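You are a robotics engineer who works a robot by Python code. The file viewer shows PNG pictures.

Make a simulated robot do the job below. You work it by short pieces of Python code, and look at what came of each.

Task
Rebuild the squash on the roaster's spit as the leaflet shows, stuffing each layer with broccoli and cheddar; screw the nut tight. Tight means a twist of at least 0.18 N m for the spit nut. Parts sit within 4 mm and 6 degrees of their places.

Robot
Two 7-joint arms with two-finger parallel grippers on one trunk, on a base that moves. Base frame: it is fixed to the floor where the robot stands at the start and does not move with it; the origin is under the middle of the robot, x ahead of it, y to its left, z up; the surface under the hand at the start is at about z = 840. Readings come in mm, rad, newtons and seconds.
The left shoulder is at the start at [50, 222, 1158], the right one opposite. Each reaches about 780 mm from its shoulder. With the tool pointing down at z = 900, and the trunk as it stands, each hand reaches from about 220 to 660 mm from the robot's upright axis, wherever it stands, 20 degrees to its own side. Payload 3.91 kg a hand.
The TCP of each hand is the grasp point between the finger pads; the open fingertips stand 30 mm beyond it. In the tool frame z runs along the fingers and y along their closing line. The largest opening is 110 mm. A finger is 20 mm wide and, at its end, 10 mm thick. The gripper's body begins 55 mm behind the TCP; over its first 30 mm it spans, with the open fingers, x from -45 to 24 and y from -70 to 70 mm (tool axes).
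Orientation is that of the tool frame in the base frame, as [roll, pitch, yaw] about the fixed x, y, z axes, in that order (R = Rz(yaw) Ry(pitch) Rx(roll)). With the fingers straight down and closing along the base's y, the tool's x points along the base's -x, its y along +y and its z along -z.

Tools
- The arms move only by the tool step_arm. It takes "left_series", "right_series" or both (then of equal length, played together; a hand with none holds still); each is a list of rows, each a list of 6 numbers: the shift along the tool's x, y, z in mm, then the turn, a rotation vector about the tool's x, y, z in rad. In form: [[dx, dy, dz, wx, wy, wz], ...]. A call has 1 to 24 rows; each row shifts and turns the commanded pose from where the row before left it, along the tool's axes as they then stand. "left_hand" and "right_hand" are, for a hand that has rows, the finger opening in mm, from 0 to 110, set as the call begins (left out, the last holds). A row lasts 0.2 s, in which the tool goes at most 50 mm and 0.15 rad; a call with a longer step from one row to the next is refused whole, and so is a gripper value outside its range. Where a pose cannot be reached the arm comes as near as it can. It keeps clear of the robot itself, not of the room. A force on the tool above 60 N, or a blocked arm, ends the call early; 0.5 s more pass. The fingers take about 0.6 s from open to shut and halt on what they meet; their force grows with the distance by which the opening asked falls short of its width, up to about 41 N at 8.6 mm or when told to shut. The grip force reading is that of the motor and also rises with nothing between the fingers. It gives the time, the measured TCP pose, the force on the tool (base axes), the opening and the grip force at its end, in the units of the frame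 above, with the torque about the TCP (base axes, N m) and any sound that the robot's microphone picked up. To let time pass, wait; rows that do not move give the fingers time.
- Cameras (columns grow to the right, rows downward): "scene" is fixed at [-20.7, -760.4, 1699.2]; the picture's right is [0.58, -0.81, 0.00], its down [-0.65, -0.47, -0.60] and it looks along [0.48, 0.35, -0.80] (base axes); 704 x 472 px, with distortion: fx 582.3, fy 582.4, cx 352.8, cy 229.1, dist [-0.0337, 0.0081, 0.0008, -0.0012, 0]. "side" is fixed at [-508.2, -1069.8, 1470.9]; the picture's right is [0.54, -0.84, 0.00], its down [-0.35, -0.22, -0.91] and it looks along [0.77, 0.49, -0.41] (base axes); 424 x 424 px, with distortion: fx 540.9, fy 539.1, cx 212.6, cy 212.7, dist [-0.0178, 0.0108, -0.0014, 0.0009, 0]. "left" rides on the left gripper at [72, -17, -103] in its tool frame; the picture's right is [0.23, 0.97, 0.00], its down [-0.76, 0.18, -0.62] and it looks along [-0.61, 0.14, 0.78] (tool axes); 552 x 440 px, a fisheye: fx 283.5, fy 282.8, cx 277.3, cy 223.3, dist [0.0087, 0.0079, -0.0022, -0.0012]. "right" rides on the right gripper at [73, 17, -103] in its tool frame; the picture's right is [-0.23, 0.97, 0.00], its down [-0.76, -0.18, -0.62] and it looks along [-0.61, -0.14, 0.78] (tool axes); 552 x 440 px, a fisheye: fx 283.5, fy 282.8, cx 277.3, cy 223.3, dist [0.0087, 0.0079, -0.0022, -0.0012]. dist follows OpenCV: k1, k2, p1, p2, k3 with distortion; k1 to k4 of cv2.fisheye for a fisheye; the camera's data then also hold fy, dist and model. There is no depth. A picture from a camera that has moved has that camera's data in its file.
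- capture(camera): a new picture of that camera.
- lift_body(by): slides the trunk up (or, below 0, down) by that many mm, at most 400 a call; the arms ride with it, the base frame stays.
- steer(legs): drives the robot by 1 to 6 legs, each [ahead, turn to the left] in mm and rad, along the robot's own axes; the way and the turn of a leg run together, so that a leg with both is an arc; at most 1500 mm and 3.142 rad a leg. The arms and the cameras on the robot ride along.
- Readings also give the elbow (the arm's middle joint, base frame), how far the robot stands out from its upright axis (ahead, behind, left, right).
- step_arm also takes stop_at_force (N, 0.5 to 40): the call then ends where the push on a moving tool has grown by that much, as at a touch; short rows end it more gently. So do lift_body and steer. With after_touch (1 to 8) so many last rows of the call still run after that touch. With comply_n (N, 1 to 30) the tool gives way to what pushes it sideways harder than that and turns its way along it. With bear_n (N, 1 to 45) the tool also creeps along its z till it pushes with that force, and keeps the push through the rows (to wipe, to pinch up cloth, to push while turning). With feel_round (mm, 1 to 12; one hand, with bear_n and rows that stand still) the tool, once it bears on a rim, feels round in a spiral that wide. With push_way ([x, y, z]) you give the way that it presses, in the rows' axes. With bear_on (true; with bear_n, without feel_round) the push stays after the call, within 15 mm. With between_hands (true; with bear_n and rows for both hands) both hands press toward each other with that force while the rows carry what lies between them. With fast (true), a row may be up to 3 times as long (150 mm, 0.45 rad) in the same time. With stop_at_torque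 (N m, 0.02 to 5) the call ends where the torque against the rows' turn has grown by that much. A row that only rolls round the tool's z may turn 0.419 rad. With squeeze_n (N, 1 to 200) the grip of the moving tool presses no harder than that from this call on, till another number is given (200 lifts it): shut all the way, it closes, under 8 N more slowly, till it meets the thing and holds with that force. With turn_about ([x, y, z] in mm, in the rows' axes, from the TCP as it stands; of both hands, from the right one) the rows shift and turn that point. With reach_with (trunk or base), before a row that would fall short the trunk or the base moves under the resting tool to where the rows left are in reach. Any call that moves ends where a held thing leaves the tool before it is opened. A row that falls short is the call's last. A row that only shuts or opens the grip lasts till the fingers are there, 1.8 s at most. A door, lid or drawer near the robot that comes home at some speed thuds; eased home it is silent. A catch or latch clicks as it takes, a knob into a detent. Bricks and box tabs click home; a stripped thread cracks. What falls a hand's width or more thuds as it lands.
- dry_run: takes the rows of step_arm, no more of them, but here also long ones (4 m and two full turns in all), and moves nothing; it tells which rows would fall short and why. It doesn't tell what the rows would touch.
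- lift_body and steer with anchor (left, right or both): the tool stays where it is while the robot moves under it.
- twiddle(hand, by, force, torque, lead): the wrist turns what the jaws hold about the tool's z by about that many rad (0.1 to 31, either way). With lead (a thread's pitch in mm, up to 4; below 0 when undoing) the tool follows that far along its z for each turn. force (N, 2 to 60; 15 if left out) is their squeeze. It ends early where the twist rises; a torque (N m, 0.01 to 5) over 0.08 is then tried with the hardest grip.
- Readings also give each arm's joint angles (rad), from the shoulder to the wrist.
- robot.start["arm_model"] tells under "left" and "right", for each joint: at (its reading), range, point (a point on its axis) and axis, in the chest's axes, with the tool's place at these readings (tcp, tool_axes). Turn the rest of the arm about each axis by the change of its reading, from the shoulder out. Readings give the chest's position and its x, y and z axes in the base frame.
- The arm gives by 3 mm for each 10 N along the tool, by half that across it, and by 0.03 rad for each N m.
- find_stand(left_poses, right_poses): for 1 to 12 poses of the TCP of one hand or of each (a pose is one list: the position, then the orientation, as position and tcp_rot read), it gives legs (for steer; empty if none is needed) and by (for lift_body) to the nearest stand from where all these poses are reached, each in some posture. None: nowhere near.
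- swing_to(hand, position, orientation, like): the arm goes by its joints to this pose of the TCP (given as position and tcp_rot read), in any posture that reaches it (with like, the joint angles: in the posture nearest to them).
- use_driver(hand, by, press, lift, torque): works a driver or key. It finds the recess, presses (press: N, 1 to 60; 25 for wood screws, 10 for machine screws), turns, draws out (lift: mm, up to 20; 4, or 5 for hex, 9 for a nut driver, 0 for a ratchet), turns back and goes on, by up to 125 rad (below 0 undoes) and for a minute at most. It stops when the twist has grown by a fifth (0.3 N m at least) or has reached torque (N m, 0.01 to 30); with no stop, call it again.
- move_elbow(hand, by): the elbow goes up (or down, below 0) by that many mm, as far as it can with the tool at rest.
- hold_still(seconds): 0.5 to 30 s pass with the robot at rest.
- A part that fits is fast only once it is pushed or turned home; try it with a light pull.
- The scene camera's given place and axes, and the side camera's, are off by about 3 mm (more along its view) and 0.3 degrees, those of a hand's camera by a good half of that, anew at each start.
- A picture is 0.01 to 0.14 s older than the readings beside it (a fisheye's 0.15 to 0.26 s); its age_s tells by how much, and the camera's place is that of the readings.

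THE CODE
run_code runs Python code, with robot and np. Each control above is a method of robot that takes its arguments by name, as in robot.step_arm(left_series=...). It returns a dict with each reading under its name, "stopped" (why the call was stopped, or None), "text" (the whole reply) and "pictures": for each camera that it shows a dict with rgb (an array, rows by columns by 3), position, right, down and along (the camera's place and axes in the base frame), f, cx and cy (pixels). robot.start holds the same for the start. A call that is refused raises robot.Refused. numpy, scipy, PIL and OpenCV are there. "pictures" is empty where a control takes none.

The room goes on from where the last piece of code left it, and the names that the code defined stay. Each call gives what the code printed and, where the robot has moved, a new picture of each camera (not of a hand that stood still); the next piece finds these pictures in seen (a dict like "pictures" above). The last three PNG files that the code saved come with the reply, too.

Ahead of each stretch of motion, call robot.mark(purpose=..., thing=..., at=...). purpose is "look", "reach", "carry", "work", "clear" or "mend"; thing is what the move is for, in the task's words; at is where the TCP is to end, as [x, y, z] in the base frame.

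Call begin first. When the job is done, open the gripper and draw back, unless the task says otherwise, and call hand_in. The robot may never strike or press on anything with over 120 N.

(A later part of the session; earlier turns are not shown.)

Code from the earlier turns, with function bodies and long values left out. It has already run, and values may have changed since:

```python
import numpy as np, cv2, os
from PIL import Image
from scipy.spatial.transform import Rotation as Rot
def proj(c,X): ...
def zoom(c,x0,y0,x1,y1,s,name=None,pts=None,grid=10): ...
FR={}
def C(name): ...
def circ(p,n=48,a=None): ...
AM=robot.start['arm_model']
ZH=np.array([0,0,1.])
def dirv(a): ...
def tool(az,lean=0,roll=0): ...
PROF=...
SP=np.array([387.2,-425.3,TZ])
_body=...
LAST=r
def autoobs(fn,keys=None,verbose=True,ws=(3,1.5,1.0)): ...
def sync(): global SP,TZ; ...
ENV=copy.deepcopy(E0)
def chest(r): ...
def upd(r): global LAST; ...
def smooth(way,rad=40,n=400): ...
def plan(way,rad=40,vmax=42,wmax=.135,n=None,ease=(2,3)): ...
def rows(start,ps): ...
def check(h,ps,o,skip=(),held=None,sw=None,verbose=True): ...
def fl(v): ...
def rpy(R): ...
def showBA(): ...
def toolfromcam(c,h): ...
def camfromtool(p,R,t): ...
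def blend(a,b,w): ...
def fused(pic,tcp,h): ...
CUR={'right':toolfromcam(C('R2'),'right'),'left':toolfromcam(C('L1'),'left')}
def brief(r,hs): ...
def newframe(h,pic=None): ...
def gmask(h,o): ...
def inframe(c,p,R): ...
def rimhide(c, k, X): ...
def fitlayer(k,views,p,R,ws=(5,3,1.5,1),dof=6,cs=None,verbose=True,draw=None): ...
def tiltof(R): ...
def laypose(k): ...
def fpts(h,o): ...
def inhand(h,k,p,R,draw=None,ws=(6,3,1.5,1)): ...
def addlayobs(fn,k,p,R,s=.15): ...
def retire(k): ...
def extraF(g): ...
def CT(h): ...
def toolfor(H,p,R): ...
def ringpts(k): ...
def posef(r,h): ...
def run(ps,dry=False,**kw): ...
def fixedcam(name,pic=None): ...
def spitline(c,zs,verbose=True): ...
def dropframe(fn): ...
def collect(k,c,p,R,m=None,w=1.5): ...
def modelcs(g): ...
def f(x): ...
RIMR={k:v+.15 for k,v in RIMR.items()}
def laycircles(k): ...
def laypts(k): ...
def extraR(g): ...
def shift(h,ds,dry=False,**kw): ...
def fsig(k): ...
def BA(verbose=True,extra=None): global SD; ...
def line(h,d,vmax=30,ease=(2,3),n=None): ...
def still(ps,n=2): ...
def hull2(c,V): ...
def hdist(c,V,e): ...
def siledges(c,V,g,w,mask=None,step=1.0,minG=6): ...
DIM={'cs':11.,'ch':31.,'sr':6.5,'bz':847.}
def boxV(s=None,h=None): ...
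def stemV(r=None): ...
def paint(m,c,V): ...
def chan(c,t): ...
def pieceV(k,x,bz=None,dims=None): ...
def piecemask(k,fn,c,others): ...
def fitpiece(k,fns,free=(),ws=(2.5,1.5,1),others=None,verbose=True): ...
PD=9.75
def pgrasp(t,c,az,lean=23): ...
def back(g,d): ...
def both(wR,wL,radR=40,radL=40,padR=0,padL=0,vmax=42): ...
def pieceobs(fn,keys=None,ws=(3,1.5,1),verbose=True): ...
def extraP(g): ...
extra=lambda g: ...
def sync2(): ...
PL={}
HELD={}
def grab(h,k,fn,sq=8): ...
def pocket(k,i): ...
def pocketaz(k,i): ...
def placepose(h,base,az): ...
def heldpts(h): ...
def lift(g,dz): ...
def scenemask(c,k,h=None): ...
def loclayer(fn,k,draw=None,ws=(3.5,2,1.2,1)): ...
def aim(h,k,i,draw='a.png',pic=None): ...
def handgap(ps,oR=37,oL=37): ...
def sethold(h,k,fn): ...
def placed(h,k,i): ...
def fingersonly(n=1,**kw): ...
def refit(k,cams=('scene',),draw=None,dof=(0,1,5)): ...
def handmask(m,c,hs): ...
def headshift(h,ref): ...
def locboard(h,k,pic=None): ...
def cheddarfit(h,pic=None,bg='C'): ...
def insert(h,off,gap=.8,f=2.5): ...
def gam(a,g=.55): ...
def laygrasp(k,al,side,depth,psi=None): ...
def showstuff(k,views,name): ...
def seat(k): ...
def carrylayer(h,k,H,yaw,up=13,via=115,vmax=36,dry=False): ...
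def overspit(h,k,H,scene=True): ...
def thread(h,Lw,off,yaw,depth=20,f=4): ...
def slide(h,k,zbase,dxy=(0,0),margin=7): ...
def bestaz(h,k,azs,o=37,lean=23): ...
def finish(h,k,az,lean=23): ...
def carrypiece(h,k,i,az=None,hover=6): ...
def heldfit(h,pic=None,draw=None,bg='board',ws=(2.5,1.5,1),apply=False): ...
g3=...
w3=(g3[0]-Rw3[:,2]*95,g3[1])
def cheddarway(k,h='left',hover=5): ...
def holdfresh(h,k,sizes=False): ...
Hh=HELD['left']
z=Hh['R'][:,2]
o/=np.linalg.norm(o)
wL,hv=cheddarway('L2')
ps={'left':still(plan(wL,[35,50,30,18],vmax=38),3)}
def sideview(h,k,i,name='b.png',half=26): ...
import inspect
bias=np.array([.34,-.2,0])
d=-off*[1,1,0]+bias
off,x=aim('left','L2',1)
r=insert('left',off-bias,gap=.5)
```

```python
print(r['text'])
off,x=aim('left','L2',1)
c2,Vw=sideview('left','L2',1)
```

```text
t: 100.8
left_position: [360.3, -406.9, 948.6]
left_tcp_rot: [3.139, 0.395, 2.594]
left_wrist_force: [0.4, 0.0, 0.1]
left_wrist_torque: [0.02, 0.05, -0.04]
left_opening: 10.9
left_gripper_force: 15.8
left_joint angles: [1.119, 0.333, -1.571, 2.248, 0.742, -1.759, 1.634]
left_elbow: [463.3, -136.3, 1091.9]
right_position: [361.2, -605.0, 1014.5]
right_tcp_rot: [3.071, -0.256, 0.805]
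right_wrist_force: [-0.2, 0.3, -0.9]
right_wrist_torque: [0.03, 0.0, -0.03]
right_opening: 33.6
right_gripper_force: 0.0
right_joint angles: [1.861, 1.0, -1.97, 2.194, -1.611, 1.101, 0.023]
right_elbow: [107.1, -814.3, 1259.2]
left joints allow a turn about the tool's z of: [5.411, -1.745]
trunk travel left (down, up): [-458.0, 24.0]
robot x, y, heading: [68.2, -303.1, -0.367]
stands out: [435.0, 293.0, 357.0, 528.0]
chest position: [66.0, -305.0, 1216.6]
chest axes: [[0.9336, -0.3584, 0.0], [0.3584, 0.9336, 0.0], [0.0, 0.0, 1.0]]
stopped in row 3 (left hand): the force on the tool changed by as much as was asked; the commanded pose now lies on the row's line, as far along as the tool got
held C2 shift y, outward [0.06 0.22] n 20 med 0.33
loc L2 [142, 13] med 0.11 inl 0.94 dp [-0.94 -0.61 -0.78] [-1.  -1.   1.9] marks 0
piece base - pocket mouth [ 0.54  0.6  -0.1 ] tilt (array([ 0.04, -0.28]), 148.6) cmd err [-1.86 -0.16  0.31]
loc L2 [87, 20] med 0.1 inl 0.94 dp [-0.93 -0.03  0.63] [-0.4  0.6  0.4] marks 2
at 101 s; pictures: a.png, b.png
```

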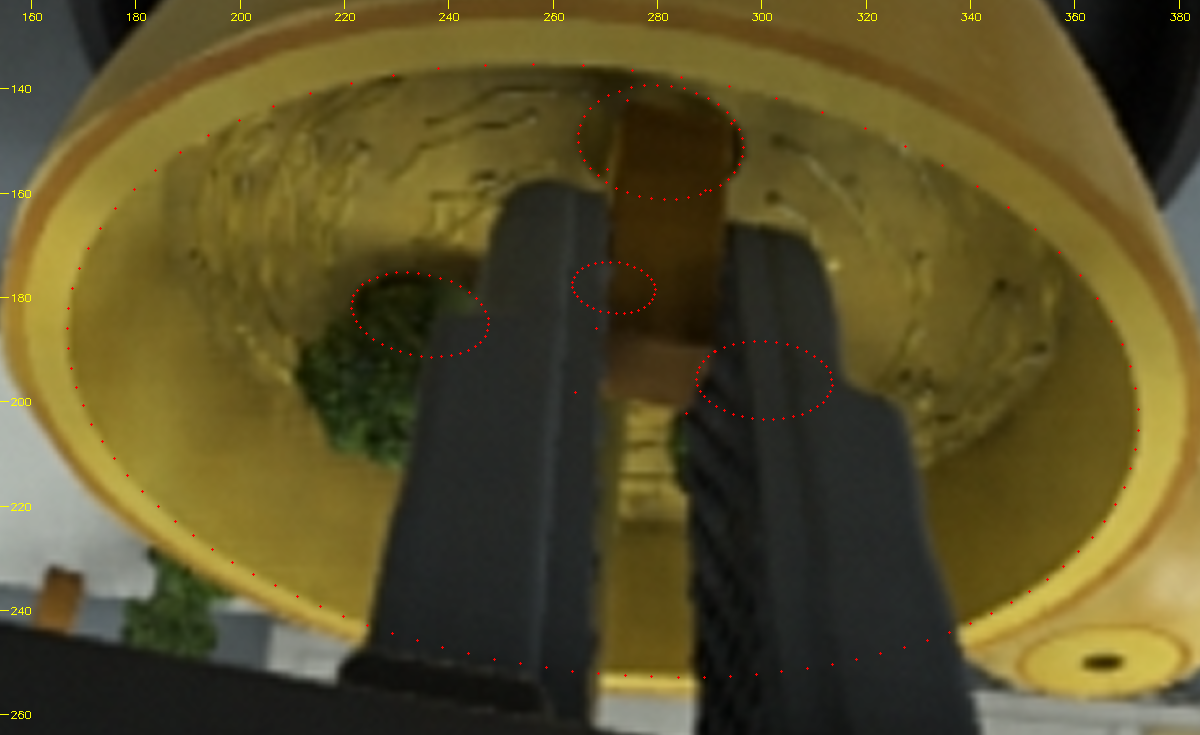

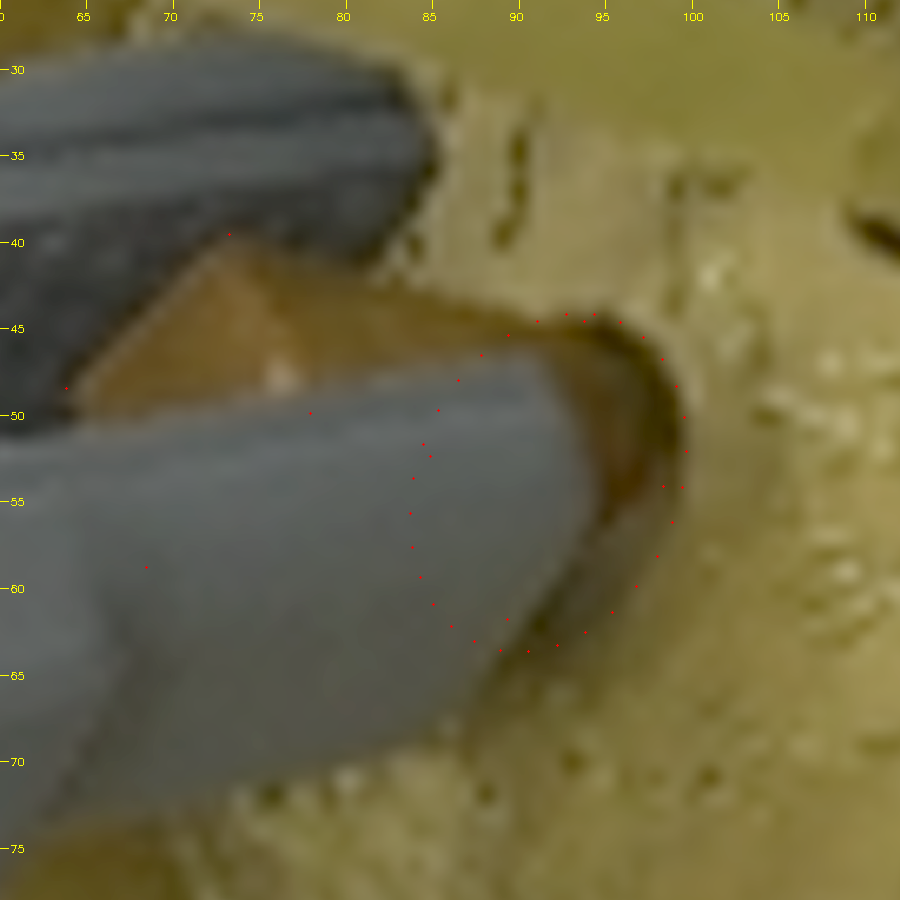

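```python
robot.mark(purpose='mend',thing='cheddar on the pocket edge',at=fl(CUR['left'][0]+[-.4,-.9,-9]))
d=-off*[1,1,0]+np.array([.2,-.3,0])
r=shift('left',[d*.5+[0,0,.6],d+[0,0,.6],d+[0,0,.6],d+[0,0,.6]])
off,x=aim('left','L2',1)
```

```text
t=101.7 stopped=None
 left p=[ 359.2 -406.5  950. ] open=10.9 grip=16.1 F=[0.7, 0.3, 0.6] M=[0.0, 0.01, 0.0] q=[ 1.12  0.33 -1.57  2.24  0.74 -1.76  1.63] elbz=1090
 left_mean force: [0.05, -0.06, -0.03]
 right_mean force: [0.35, 0.13, 0.08]
 left joints allow a turn about the tool's z of: [5.411, -1.745]
  left read-target [1.11 1.45 0.49] [ 3.  2. -0.]
held C2 shift y, outward [ 0.11 -0.05] n 22 med 0.19
loc L2 [144, 18] med 0.1 inl 0.95 dp [-1.28 -0.18  0.3 ] [-1.9 -0.2  1.3] marks 0
piece base - pocket mouth [ 0.33 -0.99  1.01] tilt (array([ 0.03, -0.22]), 148.6) cmd err [-0.32 -1.23  0.31]
at 102 s; pictures: scene, side, a.png
```

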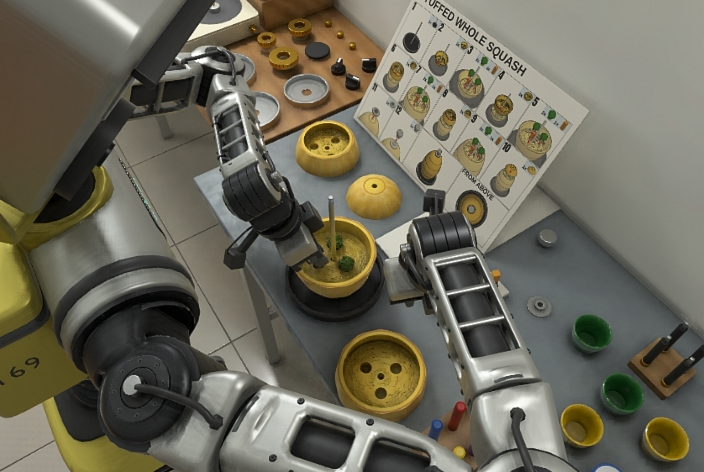

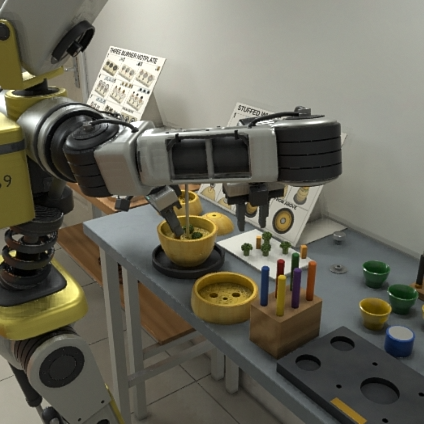

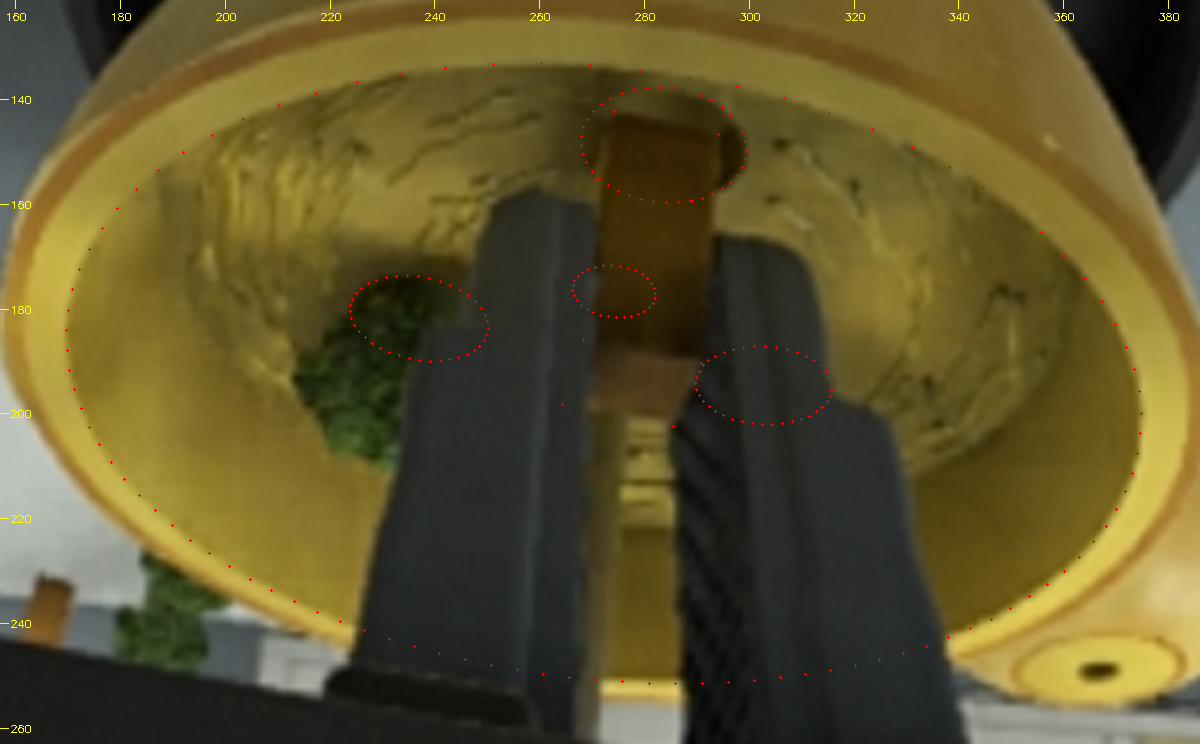

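```python
robot.mark(purpose='carry',thing='cheddar into the second layer',at=fl(CUR['left'][0]+[0,.3,-10.3]))
d=np.array([-.1,.35,0]);D=off[2]+PD-.5;z0=CUR['left'][0][2];ref=robot.capture(camera='left')['pictures']['left']['rgb']
r=shift('left',[d+[0,0,-z] for z in (.7,1.7,3,5,7.5,9.3,D)],stop_at_force=2.5)
print('went down',z0-posef(r,'left')[0][2],'of',D);headshift('left',ref)
```

```text
t=103.3 stopped=None
 left p=[ 358.9 -406.6  940.2] open=10.9 grip=15.8 F=[0.8, -0.4, 0.3] M=[-0.02, -0.02, -0.03] q=[ 1.1   0.33 -1.59  2.23  0.72 -1.74  1.63] elbz=1085
 left joints allow a turn about the tool's z of: [5.585, -1.745]
  left read-target [0.79 1.65 0.45] [ 2. -0. -1.]
went down 9.817006042893922 of 10.26336056953096
piece moved in the fingers (px) 0 0 0.84
at 103 s; pictures: scene, left, side
```

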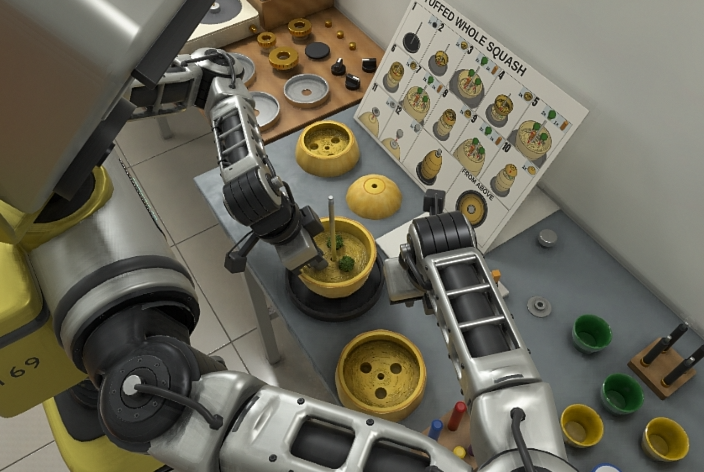

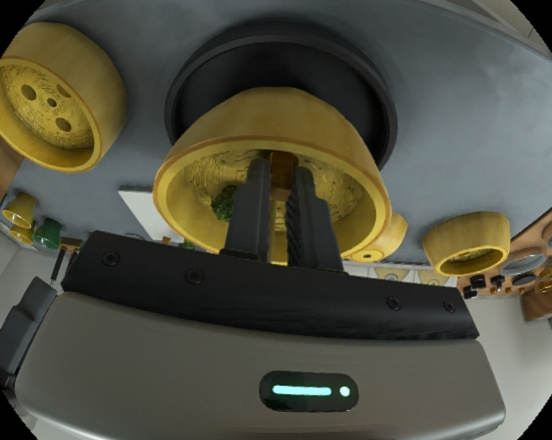

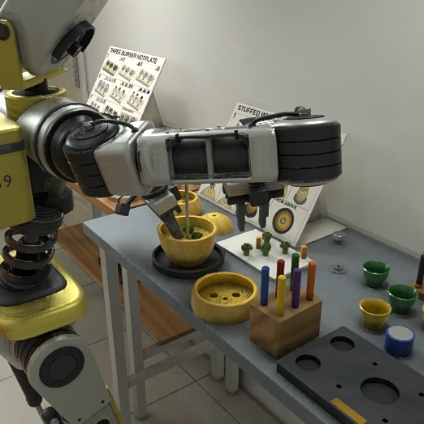

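```python
print(g3[0],rpy(g3[1]) if 'rpy' in globals() else '', w3[0], laypose('L3')[0],CUR['right'][0])
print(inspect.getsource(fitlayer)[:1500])
bestaz('left','B2',[100,110,119,129,139,149])
bestaz('right','B6',[-60,-70,-80,-90,-100])
bestaz('left','C3',[116.3],o=30)
bestaz('left','B7',[90,110,130,150],lean=5)
bestaz('right','B3',[-60,-80,-100],lean=5)
```

```text
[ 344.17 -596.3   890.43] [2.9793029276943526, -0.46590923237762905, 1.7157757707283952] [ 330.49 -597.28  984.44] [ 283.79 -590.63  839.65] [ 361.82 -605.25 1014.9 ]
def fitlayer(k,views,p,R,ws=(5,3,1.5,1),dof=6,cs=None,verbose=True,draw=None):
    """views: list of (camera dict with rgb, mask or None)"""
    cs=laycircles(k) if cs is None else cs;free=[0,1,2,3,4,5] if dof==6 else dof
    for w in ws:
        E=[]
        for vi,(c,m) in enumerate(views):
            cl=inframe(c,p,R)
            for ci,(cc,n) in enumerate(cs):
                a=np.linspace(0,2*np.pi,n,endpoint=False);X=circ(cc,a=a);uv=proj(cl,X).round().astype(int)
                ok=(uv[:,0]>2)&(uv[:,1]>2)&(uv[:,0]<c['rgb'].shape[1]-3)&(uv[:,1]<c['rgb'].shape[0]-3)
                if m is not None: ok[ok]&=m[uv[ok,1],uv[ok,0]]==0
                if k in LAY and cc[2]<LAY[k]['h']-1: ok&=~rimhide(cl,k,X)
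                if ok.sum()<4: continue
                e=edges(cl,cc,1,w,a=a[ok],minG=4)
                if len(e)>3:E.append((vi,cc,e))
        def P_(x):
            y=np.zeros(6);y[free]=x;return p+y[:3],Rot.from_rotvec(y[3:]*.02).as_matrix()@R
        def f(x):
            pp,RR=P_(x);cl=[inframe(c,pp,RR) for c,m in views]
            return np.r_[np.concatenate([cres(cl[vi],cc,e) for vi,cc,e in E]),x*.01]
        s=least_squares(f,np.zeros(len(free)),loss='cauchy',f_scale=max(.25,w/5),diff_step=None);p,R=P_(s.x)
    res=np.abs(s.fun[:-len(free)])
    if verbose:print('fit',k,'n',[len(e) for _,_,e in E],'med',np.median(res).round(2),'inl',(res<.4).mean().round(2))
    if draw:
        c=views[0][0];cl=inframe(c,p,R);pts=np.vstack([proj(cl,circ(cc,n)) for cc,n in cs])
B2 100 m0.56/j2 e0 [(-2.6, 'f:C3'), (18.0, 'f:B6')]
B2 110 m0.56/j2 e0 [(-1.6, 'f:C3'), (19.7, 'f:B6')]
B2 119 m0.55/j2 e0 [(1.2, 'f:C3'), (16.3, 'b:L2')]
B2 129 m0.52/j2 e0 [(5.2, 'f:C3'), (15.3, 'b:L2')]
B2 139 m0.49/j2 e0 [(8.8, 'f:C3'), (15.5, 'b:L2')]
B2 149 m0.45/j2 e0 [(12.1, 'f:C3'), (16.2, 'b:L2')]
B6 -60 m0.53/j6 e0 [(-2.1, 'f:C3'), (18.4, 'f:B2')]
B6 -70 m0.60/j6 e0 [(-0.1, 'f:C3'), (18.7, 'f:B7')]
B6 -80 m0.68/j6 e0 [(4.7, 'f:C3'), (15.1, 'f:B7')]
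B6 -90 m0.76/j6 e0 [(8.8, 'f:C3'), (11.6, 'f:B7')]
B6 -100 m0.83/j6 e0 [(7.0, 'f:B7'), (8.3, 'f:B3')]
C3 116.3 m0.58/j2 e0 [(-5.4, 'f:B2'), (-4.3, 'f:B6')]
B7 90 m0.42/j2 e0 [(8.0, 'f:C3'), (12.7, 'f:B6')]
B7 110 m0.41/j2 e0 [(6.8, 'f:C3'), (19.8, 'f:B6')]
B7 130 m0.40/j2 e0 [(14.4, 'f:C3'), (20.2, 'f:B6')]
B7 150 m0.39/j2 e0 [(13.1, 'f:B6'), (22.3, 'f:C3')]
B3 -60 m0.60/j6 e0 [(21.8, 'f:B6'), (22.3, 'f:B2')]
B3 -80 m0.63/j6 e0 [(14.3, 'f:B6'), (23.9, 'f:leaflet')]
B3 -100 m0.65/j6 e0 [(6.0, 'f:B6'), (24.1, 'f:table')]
at 103 s; pictures: none, as the robot has not moved
```

```python
print({k:v for k,v in ENV.items() if k[0] in 'Lcrsw' or k=='nut'})
print(_body['left'].min(0),_body['left'].max(0),len(_body['left']))
```

```text
{'spit': ('spit', array([ 387.93, -425.83,  839.7 ])), 'roaster': ('roaster', array([ 387.93, -425.83,  839.7 ])), 'cap': ('cap', array([ 579.02, -375.98,  839.7 ])), 'washer': ('washer', array([ 544.29, -735.04,  839.7 ])), 'nut': ('nut', array([ 669.85, -688.25,  839.7 ])), 'L1': ('L1', array([ 388.85, -426.33,  846.77])), 'L2': ('L2', array([ 387.64, -425.24,  889.77])), 'L3': ('L3', array([ 283.78, -590.57,  839.7 ])), 'L4': ('L4', array([ 620.56, -232.51,  839.7 ])), 'cup0': ('cup', array([ 531. , -822. ,  841.5])), 'cup1': ('cup', array([ 380. , -865. ,  841.5])), 'cup2': ('cup', array([ 462. , -898. ,  841.5])), 'cup3': ('cup', array([ 436. , -975. ,  841.5]))}
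[ -45.  -60. -190.] [ 96.  60. -55.] 2206
at 103 s; pictures: none, as the robot has not moved
```

```python
E0=dict(ENV)
ENV['L3']=('L3',np.array([*SP[:2],929.1]))
print('--L3 on')
bestaz('left','B2',[60,75,90,100,110,119,129,139,149],o=37)
bestaz('right','B6',[-50,-60,-70,-80,-90,-100])
bestaz('right','B3',[-50,-60,-70,-80,-90,-100])
bestaz('left','B7',[60,75,90,100,110,129])
ENV.pop('B2');ENV.pop('B6')
bestaz('left','C3',[26.3,116.3],o=28)
bestaz('left','C3',[26.3,116.3],o=28,lean=15)
ENV.pop('C3')
ENV['L4']=('L4',np.array([*SP[:2],968.4]))
print('--L4 on')
bestaz('left','B7',[-10,10,30,50,70,90,110,130],lean=5)
bestaz('right','B3',[-20,-40,-60,-80,-100],lean=5)
bestaz('right','C4',[-48,42],lean=5,o=28)
ENV.clear();ENV.update(E0)
print(PROF['L3'],PROF['L4'],PROF['cap'],RIMR)
```

```text
--L3 on
B2 60 m0.42/j2 e0 [(-3.7, 'f:C3'), (22.3, 'f:table')]
B2 75 m0.50/j2 e0 [(-1.4, 'f:C3'), (18.5, 'f:B6')]
B2 90 m0.55/j2 e0 [(-1.3, 'f:C3'), (16.8, 'f:B6')]
B2 100 m0.56/j2 e0 [(-2.6, 'f:C3'), (18.0, 'f:B6')]
B2 110 m0.56/j2 e0 [(-1.6, 'f:C3'), (18.7, 'b:L3')]
B2 119 m0.55/j2 e0 [(1.2, 'f:C3'), (1.8, 'b:L3')]
B2 129 m0.52/j2 e0 [(-3.7, 'b:L3'), (5.2, 'f:C3')]
B2 139 m0.49/j2 e0 [(-3.6, 'b:L3'), (8.8, 'f:C3')]
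B2 149 m0.45/j2 e0 [(-0.5, 'b:L3'), (12.1, 'f:C3')]
B6 -50 m0.46/j6 e0 [(-0.2, 'f:C3'), (16.2, 'f:B2')]
B6 -60 m0.53/j6 e0 [(-2.1, 'f:C3'), (18.4, 'f:B2')]
B6 -70 m0.60/j6 e0 [(-0.1, 'f:C3'), (18.7, 'f:B7')]
B6 -80 m0.68/j6 e0 [(4.7, 'f:C3'), (15.1, 'f:B7')]
B6 -90 m0.76/j6 e0 [(8.8, 'f:C3'), (11.6, 'f:B7')]
B6 -100 m0.83/j6 e0 [(7.0, 'f:B7'), (8.3, 'f:B3')]
B3 -50 m-1.80/j5 e1 [(15.0, 'f:C4'), (18.0, 'b:leaflet')]
B3 -60 m0.43/j4 e0 [(14.8, 'b:leaflet'), (19.0, 'f:C4')]
B3 -70 m0.53/j6 e0 [(17.3, 'f:B6'), (17.6, 'b:leaflet')]
B3 -80 m0.61/j6 e0 [(13.1, 'f:B6'), (22.3, 'f:table')]
B3 -90 m0.69/j6 e0 [(8.5, 'f:B6'), (22.3, 'f:table')]
B3 -100 m0.77/j6 e0 [(5.0, 'f:B6'), (22.3, 'f:table')]
B7 60 m0.59/j2 e0 [(0.0, 'b:L3'), (0.2, 'f:B6')]
B7 75 m0.63/j2 e0 [(-7.2, 'b:L3'), (4.7, 'f:B6')]
B7 90 m0.64/j2 e0 [(-5.2, 'b:L3'), (5.3, 'b:L2')]
B7 100 m0.64/j2 e0 [(-4.1, 'b:L3'), (5.3, 'b:L2')]
B7 110 m0.62/j2 e0 [(-1.7, 'b:L3'), (6.2, 'f:C3')]
B7 129 m0.57/j2 e0 [(-10.5, 'a:spit'), (-2.2, 'b:spit')]
C3 26.3 m0.26/j2 e0 [(9.4, 'f:B7'), (23.9, 'f:table')]
C3 116.3 m0.58/j2 e0 [(-3.6, 'b:L3'), (8.1, 'f:B7')]
C3 26.3 m0.29/j2 e0 [(9.8, 'f:B7'), (24.7, 'f:table')]
C3 116.3 m0.49/j2 e0 [(-4.2, 'b:L3'), (8.6, 'f:B7')]
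--L4 on
B7 -10 m0.33/j2 e0 [(13.0, 'b:L3'), (16.2, 'b:L4')]
B7 10 m0.36/j2 e0 [(8.1, 'b:L3'), (11.4, 'b:L4')]
B7 30 m0.38/j2 e0 [(7.6, 'b:L3'), (10.1, 'b:L4')]
B7 50 m0.40/j2 e0 [(6.8, 'b:L3'), (9.5, 'b:L4')]
B7 70 m0.41/j2 e0 [(2.7, 'b:L3'), (4.6, 'b:L4')]
B7 90 m0.42/j2 e0 [(-3.8, 'b:L4'), (13.0, 'b:L3')]
B7 110 m0.41/j2 e0 [(-3.9, 'b:L4'), (14.3, 'b:L3')]
B7 130 m0.40/j2 e0 [(-4.0, 'b:L4'), (14.2, 'b:L3')]
B3 -20 m0.55/j6 e0 [(7.4, 'f:C4'), (20.1, 'b:leaflet')]
B3 -40 m0.57/j6 e0 [(15.3, 'f:C4'), (24.1, 'f:table')]
B3 -60 m0.60/j6 e0 [(24.1, 'f:table'), (24.3, 'f:C4')]
B3 -80 m0.63/j6 e0 [(23.9, 'f:leaflet'), (24.1, 'f:table')]
B3 -100 m0.65/j6 e0 [(24.1, 'f:table'), (24.8, 'f:leaflet')]
C4 -48 m0.57/j6 e0 [(10.2, 'f:B3'), (26.0, 'f:table')]
C4 42 m0.54/j6 e0 [(10.1, 'f:B3'), (22.6, 'b:leaflet')]
[(-1, 0), (69.2, 0), (69, 14), (67.9, 27), (66, 39.3), (57.3, 39.3), (59.2, 27), (60.3, 14.5), (-1, 14.5)] [(-1, 0), (66, 0), (62.8, 14), (58.8, 27), (54, 39.3), (45.2, 39.3), (50, 27), (54, 14.3), (-1, 14.3)] [(-1, 0), (53.6, 0), (49, 8), (43, 16), (34.5, 25), (21.4, 33.4), (-1, 33.4)] {'L1': 52.449999999999996, 'L2': 60.75, 'L3': 57.55, 'L4': 45.449999999999996}
at 103 s; pictures: none, as the robot has not moved
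```

```python
E0=dict(ENV)
bestaz('left','B2',[140,145,150,155],o=36)
ENV['L3']=('L3',np.array([*SP[:2],929.1]));ENV.pop('B2')
print('--L3 on')
bestaz('right','B7',[-30,-40,-50,-60,-70,-80,-90,-100,-110],o=36)
ENV.pop('B7')
bestaz('left','C3',[26.3],o=26)
ENV.pop('C3')
ENV['L4']=('L4',np.array([*SP[:2],968.4]))
print('--L4 on')
bestaz('left','B6',[30,50,70,90,110,130],lean=5)
bestaz('right','B3',[-40,-60,-80,-100],lean=5)
ENV.clear();ENV.update(E0)
```

```text
B2 140 m0.49/j2 e0 [(9.1, 'f:C3'), (15.5, 'b:L2')]
B2 145 m0.47/j2 e0 [(10.6, 'f:C3'), (15.7, 'b:L2')]
B2 150 m0.45/j2 e0 [(12.3, 'f:C3'), (16.4, 'b:L2')]
B2 155 m0.42/j2 e0 [(14.0, 'f:C3'), (18.9, 'b:L2')]
--L3 on
B7 -30 m0.40/j6 e0 [(15.5, 'f:B6'), (21.3, 'f:C3')]
B7 -40 m0.46/j6 e0 [(18.1, 'f:C3'), (18.6, 'f:B6')]
B7 -50 m0.52/j6 e0 [(14.1, 'f:C3'), (21.9, 'f:B6')]
B7 -60 m0.59/j6 e0 [(9.1, 'f:C3'), (22.3, 'f:table')]
B7 -70 m0.66/j6 e0 [(4.6, 'f:C3'), (21.6, 'f:B6')]
B7 -80 m0.74/j6 e0 [(3.1, 'f:C3'), (18.3, 'f:B6')]
B7 -90 m0.81/j6 e0 [(5.2, 'f:C3'), (15.2, 'f:B6')]
B7 -100 m0.78/j7 e0 [(8.0, 'f:C3'), (11.0, 'f:B6')]
B7 -110 m0.56/j7 e0 [(7.0, 'f:B6'), (8.9, 'f:C3')]
C3 26.3 m0.26/j2 e0 [(5.9, 'f:B6'), (23.9, 'f:table')]
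--L4 on
B6 30 m0.17/j2 e0 [(6.0, 'f:B3'), (24.1, 'f:table')]
B6 50 m0.20/j2 e0 [(6.8, 'f:B3'), (24.1, 'f:table')]
B6 70 m0.22/j2 e0 [(4.3, 'f:B3'), (24.1, 'f:table')]
B6 90 m0.23/j2 e0 [(9.6, 'f:B3'), (22.7, 'b:L4')]
B6 110 m0.24/j2 e0 [(9.9, 'b:L4'), (15.2, 'b:L3')]
B6 130 m0.23/j2 e0 [(16.1, 'b:L4'), (19.0, 'b:L3')]
B3 -40 m0.57/j6 e0 [(15.3, 'f:C4'), (24.1, 'f:table')]
B3 -60 m0.60/j6 e0 [(21.8, 'f:B6'), (24.1, 'f:table')]
B3 -80 m0.63/j6 e0 [(14.3, 'f:B6'), (23.9, 'f:leaflet')]
B3 -100 m0.65/j6 e0 [(6.0, 'f:B6'), (24.1, 'f:table')]
at 103 s; pictures: none, as the robot has not moved
```

```python
c0=CUR['left'];gB=pgrasp('B',ENV['B2'][1],149,23)
wL=[c0,back(c0,52),(np.array([*(SP+dirv(100)*115)[:2],1012]),tool(138,20)),(np.array([*(SP+dirv(20)*175)[:2],1000]),tool(140,20)),lift(back(gB,55),14),back(gB,24)]
wR=[CUR['right'],w3,back(g3,0)]
print(w3[0]-g3[0])
pre3=blend(g3,w3,.3)
wR=[CUR['right'],w3,pre3]
ps=both(wR,wL,radR=25,radL=[30,70,70,30],padR=4)
print(len(ps['left']))
check('left',ps['left'],34,skip=('B2',));check('right',ps['right'],24,skip=());handgap(ps)
```

```text
[-13.68  -0.98  94.  ]
15
left 15 rows; joint margin (-0.01, 4, 3) [('f:L2', (11.3, 0)), ('f:C3', (11.6, 14)), ('b:spit', (13.6, 10)), ('f:inB8', (21.2, 0)), ('f:spit', (21.2, 0)), ('f:inB4', (21.3, 0))]
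right 15 rows; joint margin (0.32, 4, 6) [('f:L3', (11.1, 14)), ('b:block', (31.9, 14)), ('b:peg0', (33.9, 13)), ('b:peg1', (39.9, 13)), ('f:table', (44.8, 14)), ('a:peg0', (49.5, 14))]
hand gap (80, 13)
at 103 s; pictures: none, as the robot has not moved
```

```python
w1=lift(back(c0,22),26);w1=(w1[0]+[4,8,0],w1[1])
wL=[c0,w1,(np.array([*(SP+dirv(88)*120)[:2],1008]),tool(138,20)),(np.array([*(SP+dirv(12)*200)[:2],998]),tool(140,20)),lift(back(gB,50),16),back(gB,24)]
wL[4]=(wL[4][0]+[12,6,0],wL[4][1])
ps=both(wR,wL,radR=25,radL=[24,70,70,30],padR=4)
print(len(ps['left']),AM['left']['_rg'][3])
check('left',ps['left'],34,skip=('B2',));check('right',ps['right'],24,skip=());handgap(ps)
ps={h:still(p,2) for h,p in ps.items()}
print(run(ps,dry=True))
```

```text
15 [0.03 2.51]
left 15 rows; joint margin (0.03, 4, 3) [('f:C3', (11.6, 14)), ('f:L2', (12.1, 0)), ('b:spit', (13.2, 0)), ('f:spit', (17.7, 0)), ('f:inB8', (19.3, 0)), ('f:inB4', (19.5, 0))]
right 15 rows; joint margin (0.32, 4, 6) [('f:L3', (11.1, 14)), ('b:block', (31.9, 14)), ('b:peg0', (33.9, 13)), ('b:peg1', (39.9, 13)), ('f:table', (44.8, 14)), ('a:peg0', (49.5, 14))]
hand gap (80, 14)
True
at 103 s; pictures: scene, side
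```

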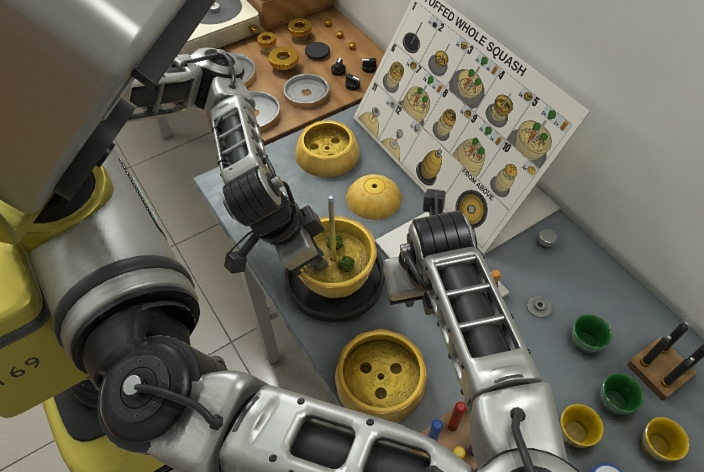

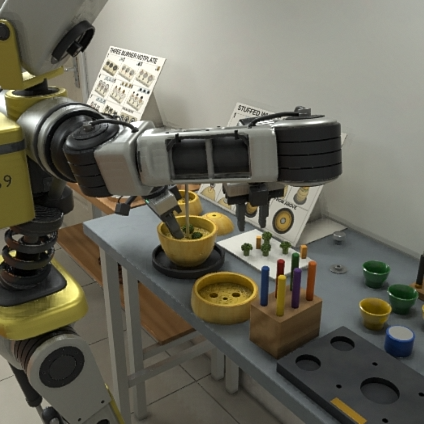

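```python
robot.mark(purpose='clear',thing='cheddar in the second layer',at=fl(w1[0]))
r=fingersonly(2,left_hand=36);placed('left','L2',1)
robot.mark(purpose='reach',thing='broccoli (left hand) and third squash layer (right hand)',at=fl(gB[0]))
r=run(ps,right_hand=23)
fnL=locboard('left','B2')
```

```text
t=104.1 None {'left': (35.5, 0.0, [-0.1, 1.4, 0.9])}
t=107.6 stopped=None
 right p=[ 339.  -596.8  917.7] open=24.7 grip=0.1 F=[-0.6, 0.2, 0.0] M=[-0.01, -0.01, -0.02] q=[ 1.53  1.05 -1.99  1.99 -1.35  0.85 -1.3 ] elbz=1203
 left p=[ 539.9 -536.8  915.5] open=35.5 grip=0.2 F=[-0.1, -0.8, -1.8] M=[-0.05, -0.06, -0.01] q=[ 1.2   0.08 -1.48  1.27  0.85 -1.32  1.06] elbz=1112
 left_mean force: [-0.14, -0.2, -0.2]
 right_mean force: [0.0, 0.29, 0.09]
 left joints allow a turn about the tool's z of: [4.189, -2.618]
 right joints allow a turn about the tool's z of: [4.538, -1.745]
  right read-target [-0.34 -0.15 -0.74] [-2.  5. -0.]
  left read-target [-0.6  -0.19 -0.05] [ 5.  2. -3.]
Lf43 [('cap', [0.0, 0.0])]
Lf43 [('B2', [-0.3, -0.2]), ('B3', [-0.1, 0.0]), ('B6', [-0.1, 0.2]), ('C3', [0.1, 0.0]), ('C4', [-0.0, 0.1])]
Lf43 dp [0.12 0.05 0.11] cmd err [ 0.06 -0.23  0.57]
B2 in tool [ 2.34  0.32 48.31]
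at 108 s; pictures: scene, right, left, side
```

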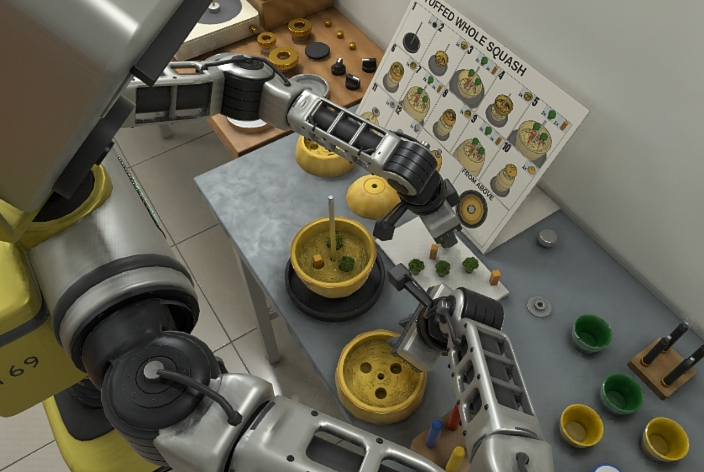

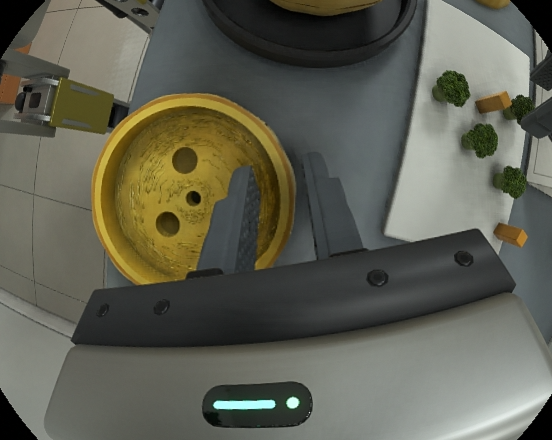

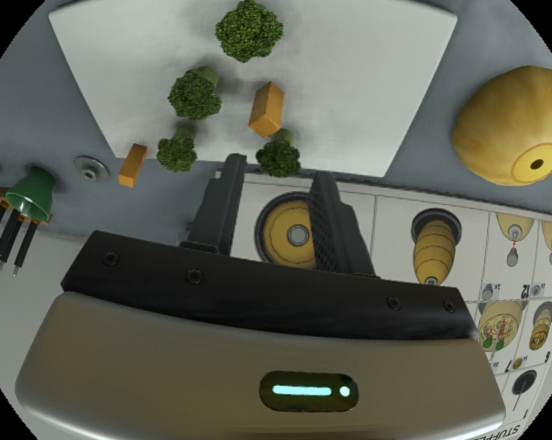

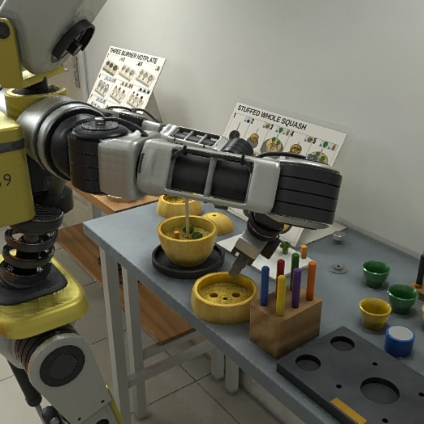

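```python
PL['L2']=refit('L2',('scene','side'));ENV['L2']=('L2',PL['L2'][0])
showstuff('L2',[fixedcam('scene'),fixedcam('side')],'b.png')
fn=newframe('right');autoobs(fn);pieceobs(fn);BA(extra=extra,verbose=False);sync2()
q=fitlayer('L3',[(C(fn),gmask('right',LAST['right_opening']+1.5))],*laypose('L3'),dof=[0,1,2,5],draw='a.png');print(q[0]-laypose('L3')[0],tiltof(q[1]))
addlayobs(fn,'L3',*q);BA(extra=extra,verbose=False);sync2()
tl=toolfromcam(C(fn),'right');print('dp',FR[fn]['dp'][:3],'cmd err',tl[0]-CUR['right'][0],laypose('L3')[0]);CUR['right']=(tl[0],blend(CUR['right'],tl,.5)[1])
```

```text
fit L2 n [93, 79] med 0.1 inl 0.99
layer moved [0.29 0.18 0.  ] yaw 28.4
Rf44 [('L3c', [-0.3, 0.5]), ('L3p0', [-0.3, 0.7]), ('L3p1', [-0.2, 0.5])]
Rf44 [('B2', [-0.6, 0.2]), ('B3', [-0.7, 0.1]), ('B6', [-0.6, 0.2]), ('B7', [-0.6, 0.3]), ('C3', [-0.4, 0.2]), ('C4', [-0.8, 0.1])]
fit L3 n [71, 32, 40, 40] med 0.1 inl 0.93
[ 0.05 -0.04  0.08] (array([0., 0.]), 94.1)
dp [ 0.16 -0.25 -0.37] cmd err [-0.26 -0.34  0.06] [ 284.   -590.68  839.78]
at 108 s; pictures: b.png, a.png
```

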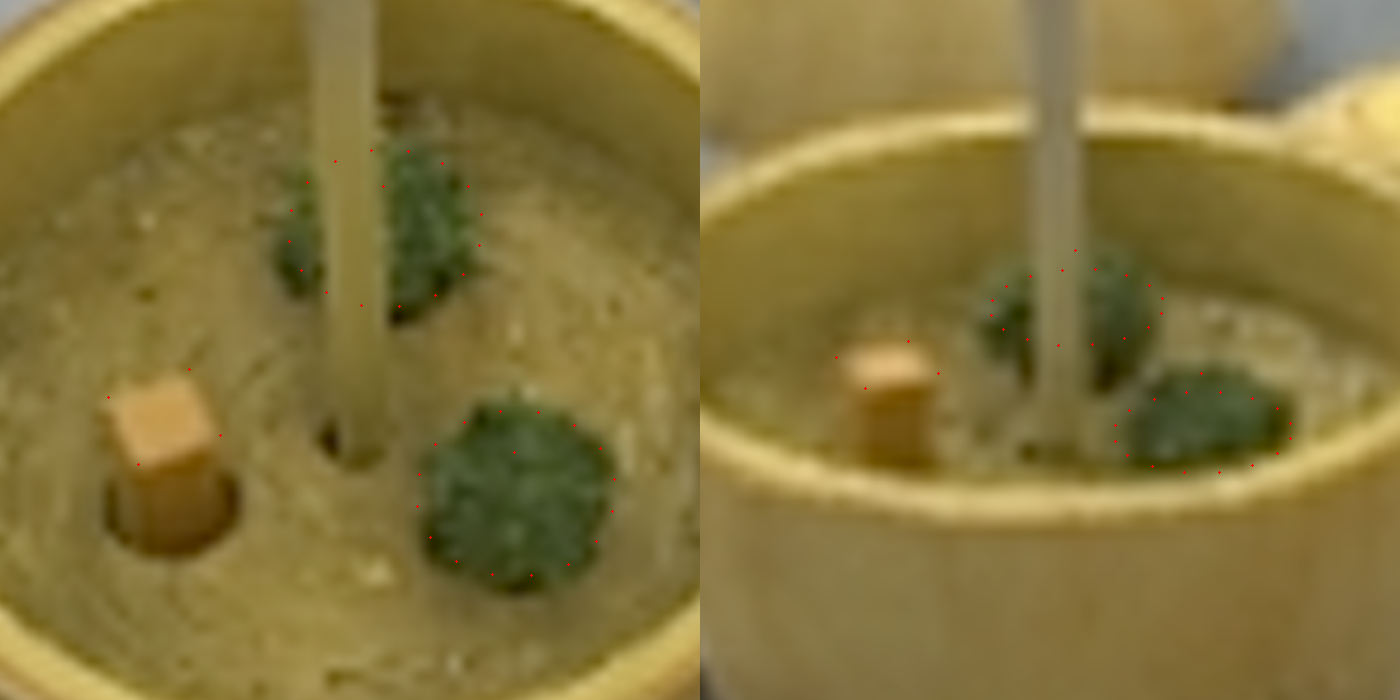

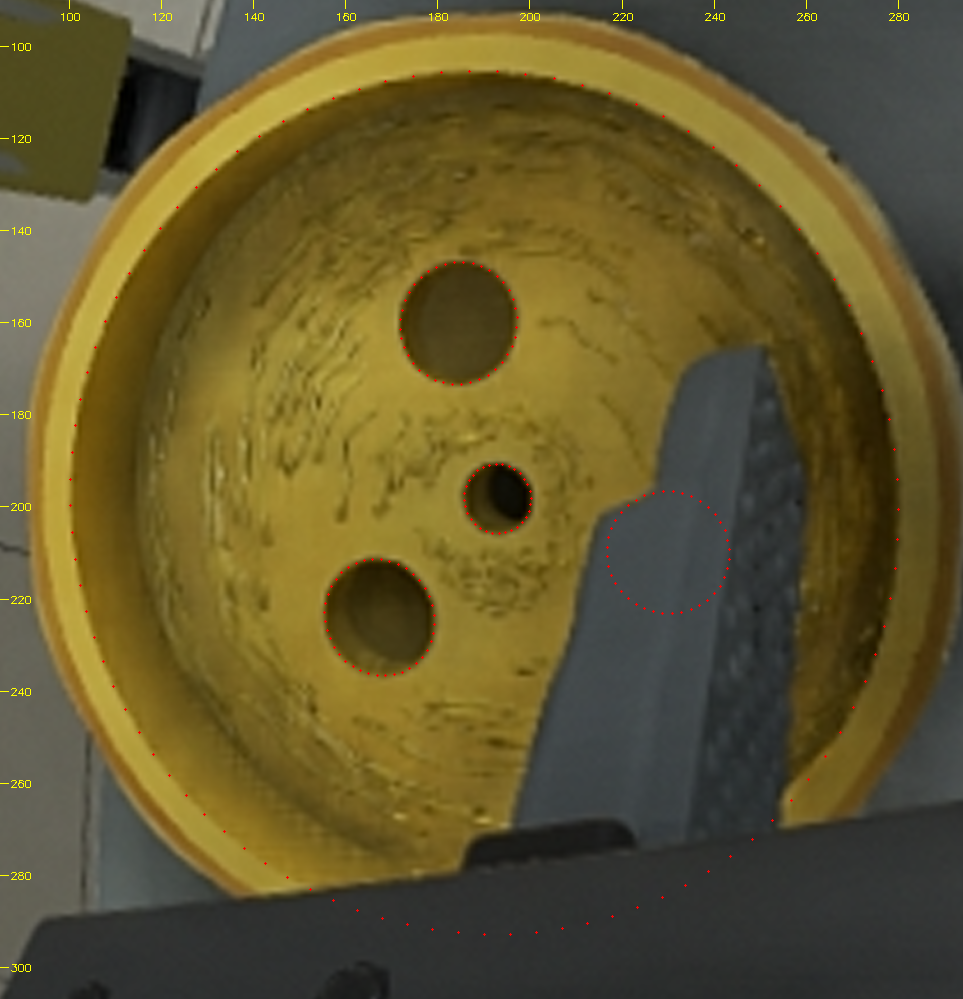

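```python
g3=laygrasp('L3',4.1,1,16,psi=27);gB=pgrasp('B',ENV['B2'][1],149,23)
ps={'left':still(plan([CUR['left'],gB],n=4,ease=(1,2))),'right':still(plan([CUR['right'],g3],n=4,ease=(1,2)))}
check('left',ps['left'],35.5,skip=('B2',));check('right',ps['right'],24,skip=());handgap(ps)
r=run(ps)
fnL=locboard('left','B2')
fn=newframe('right');autoobs(fn);pieceobs(fn);BA(extra=extra,verbose=False);sync2()
q=fitlayer('L3',[(C(fn),gmask('right',LAST['right_opening']+1.5))],*laypose('L3'),dof=[0,1,2,5]);print(q[0]-laypose('L3')[0],tiltof(q[1]))
addlayobs(fn,'L3',*q);BA(extra=extra,verbose=False);sync2()
tl=toolfromcam(C(fn),'right');print('dp',FR[fn]['dp'][:3],'cmd err',tl[0]-CUR['right'][0],laypose('L3')[0]);CUR['right']=(tl[0],blend(CUR['right'],tl,.5)[1])
g3=laygrasp('L3',4.1,1,16,psi=27);print('grasp in tool',tl[1].T@(g3[0]-tl[0]))
```

```text
left 6 rows; joint margin (0.45, 2, 3) [('f:C3', (11.8, 0)), ('b:L2', (16.4, 3)), ('f:B6', (17.9, 3)), ('f:B3', (22.2, 2)), ('f:table', (22.3, 3)), ('a:spit', (30.1, 3))]
right 6 rows; joint margin (0.54, 4, 0) [('f:L3', (2.1, 3)), ('f:table', (16.6, 3)), ('b:block', (19.3, 3)), ('a:peg0', (25.7, 3)), ('b:peg0', (31.8, 3)), ('a:peg1', (32.7, 3))]
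hand gap (80, 0)
t=109.2 stopped=None
 left p=[ 548.8 -539.9  893. ] open=35.5 grip=0.1 F=[-0.8, -0.2, -0.1] M=[-0.04, -0.01, 0.01] q=[ 1.19  0.05 -1.51  1.18  0.86 -1.25  1.05] elbz=1105
 right p=[ 345.4 -596.3  890.7] open=22.6 grip=0.0 F=[0.4, -0.4, -0.6] M=[-0.02, 0.01, -0.01] q=[ 1.46  1.01 -1.99  1.92 -1.36  0.8  -1.33] elbz=1189
 left_mean force: [-0.07, -0.02, -0.03]
 right_mean force: [0.22, -0.09, -0.14]
 left joints allow a turn about the tool's z of: [4.189, -2.618]
 right joints allow a turn about the tool's z of: [4.538, -1.571]
  left read-target [ 0.15  1.66 -0.6 ] [1. 1. 3.]
  right read-target [1.46 0.08 0.27] [ 0.  1. -1.]
Lf45 []
Lf45 [('B2', [-0.3, -0.2]), ('B6', [0.2, 0.0]), ('C3', [0.2, 0.1]), ('C4', [-0.2, 0.1])]
Lf45 dp [-0.69  0.5   0.29] cmd err [-0.57 -0.33 -0.29]
B2 in tool [ 1.85 -0.14 23.79]
Rf46 [('L3p0', [1.2, -1.3]), ('L3p1', [0.9, -1.1])]
Rf46 [('B2', [0.7, -0.6]), ('B3', [0.9, -0.3]), ('B6', [1.1, -0.4]), ('B7', [1.0, -0.4]), ('C3', [1.2, -0.5]), ('C4', [1.3, -0.5])]
fit L3 n [66, 32, 40, 40, 12] med 0.11 inl 0.93
[ 0.   -0.    0.03] (array([0., 0.]), 94.0)
dp [-0.47  0.47  0.16] cmd err [-0.11 -0.56 -0.44] [ 284.06 -590.53  839.74]
grasp in tool [ 0.79 -0.33  0.01]
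at 109 s; pictures: scene, right, left, side
```

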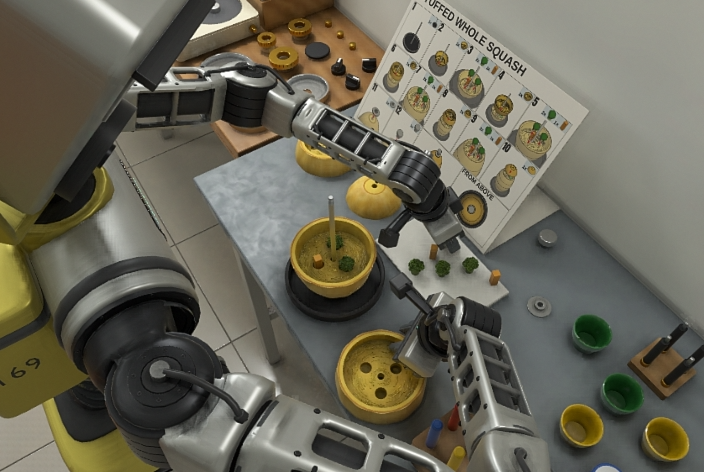

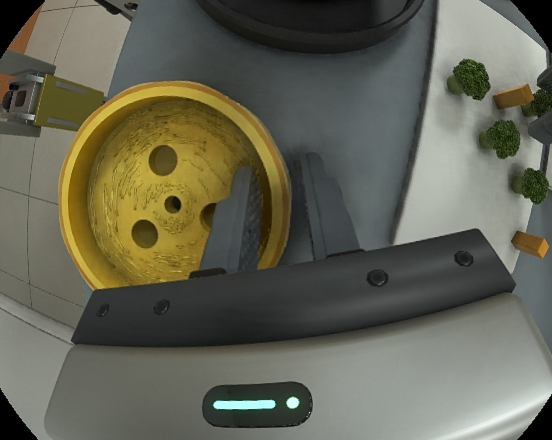

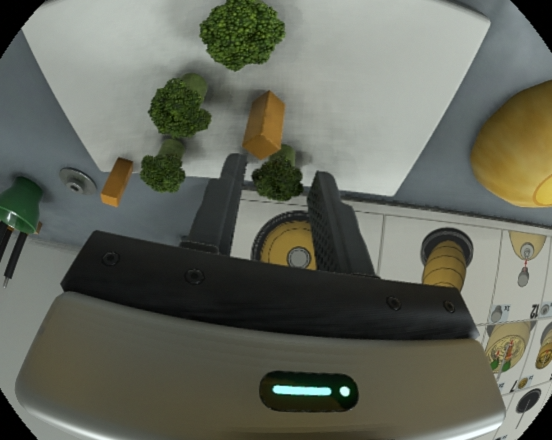

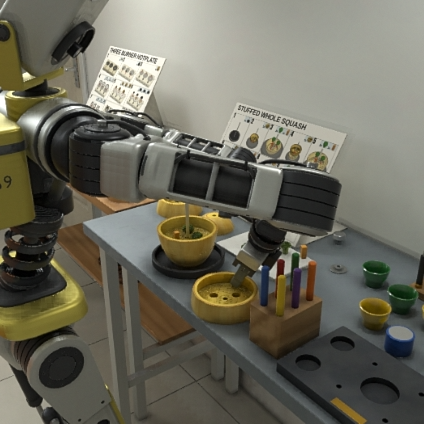

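```python
r=fingersonly(2,left_hand=0,squeeze_n=8)
fnL=holdfresh('left','B2')
Lp=laypose('L3');H0=(tl[1].T@(Lp[0]-tl[0]),tl[1].T@Lp[1]);retire('L3')
r=fingersonly(2,right_hand=0,squeeze_n=36)
H=inhand('right','L3',*H0,draw='a.png');print(H[0]-H0[0],np.degrees(Rot.from_matrix(H[1]@H0[1].T).as_rotvec()))
```

```text
t=110.4 None {'left': (26.3, 8.8, [-0.2, -0.3, -0.8])}
Lf47 [('B6', [0.1, -0.0]), ('C3', [0.1, 0.1]), ('C4', [-0.2, 0.1])]
dp [-0.63  0.47  0.3 ] sd [0.26 0.26 0.34] moved [0.07 0.02 0.17]
held B2 shift y, outward [0.32 0.16] n 30 med 0.25
[10.41  0.3  43.14]
t=111.4 None {'right': (8.7, 36.2, [0.4, 1.1, 0.1])}
fit L3 n [52, 32, 40, 40, 23] med 0.11 inl 0.89
[-1.06  0.75 -0.31] [ 0.64  0.13 -0.65]
at 111 s; pictures: scene, right, left, side, b.png, a.png
```

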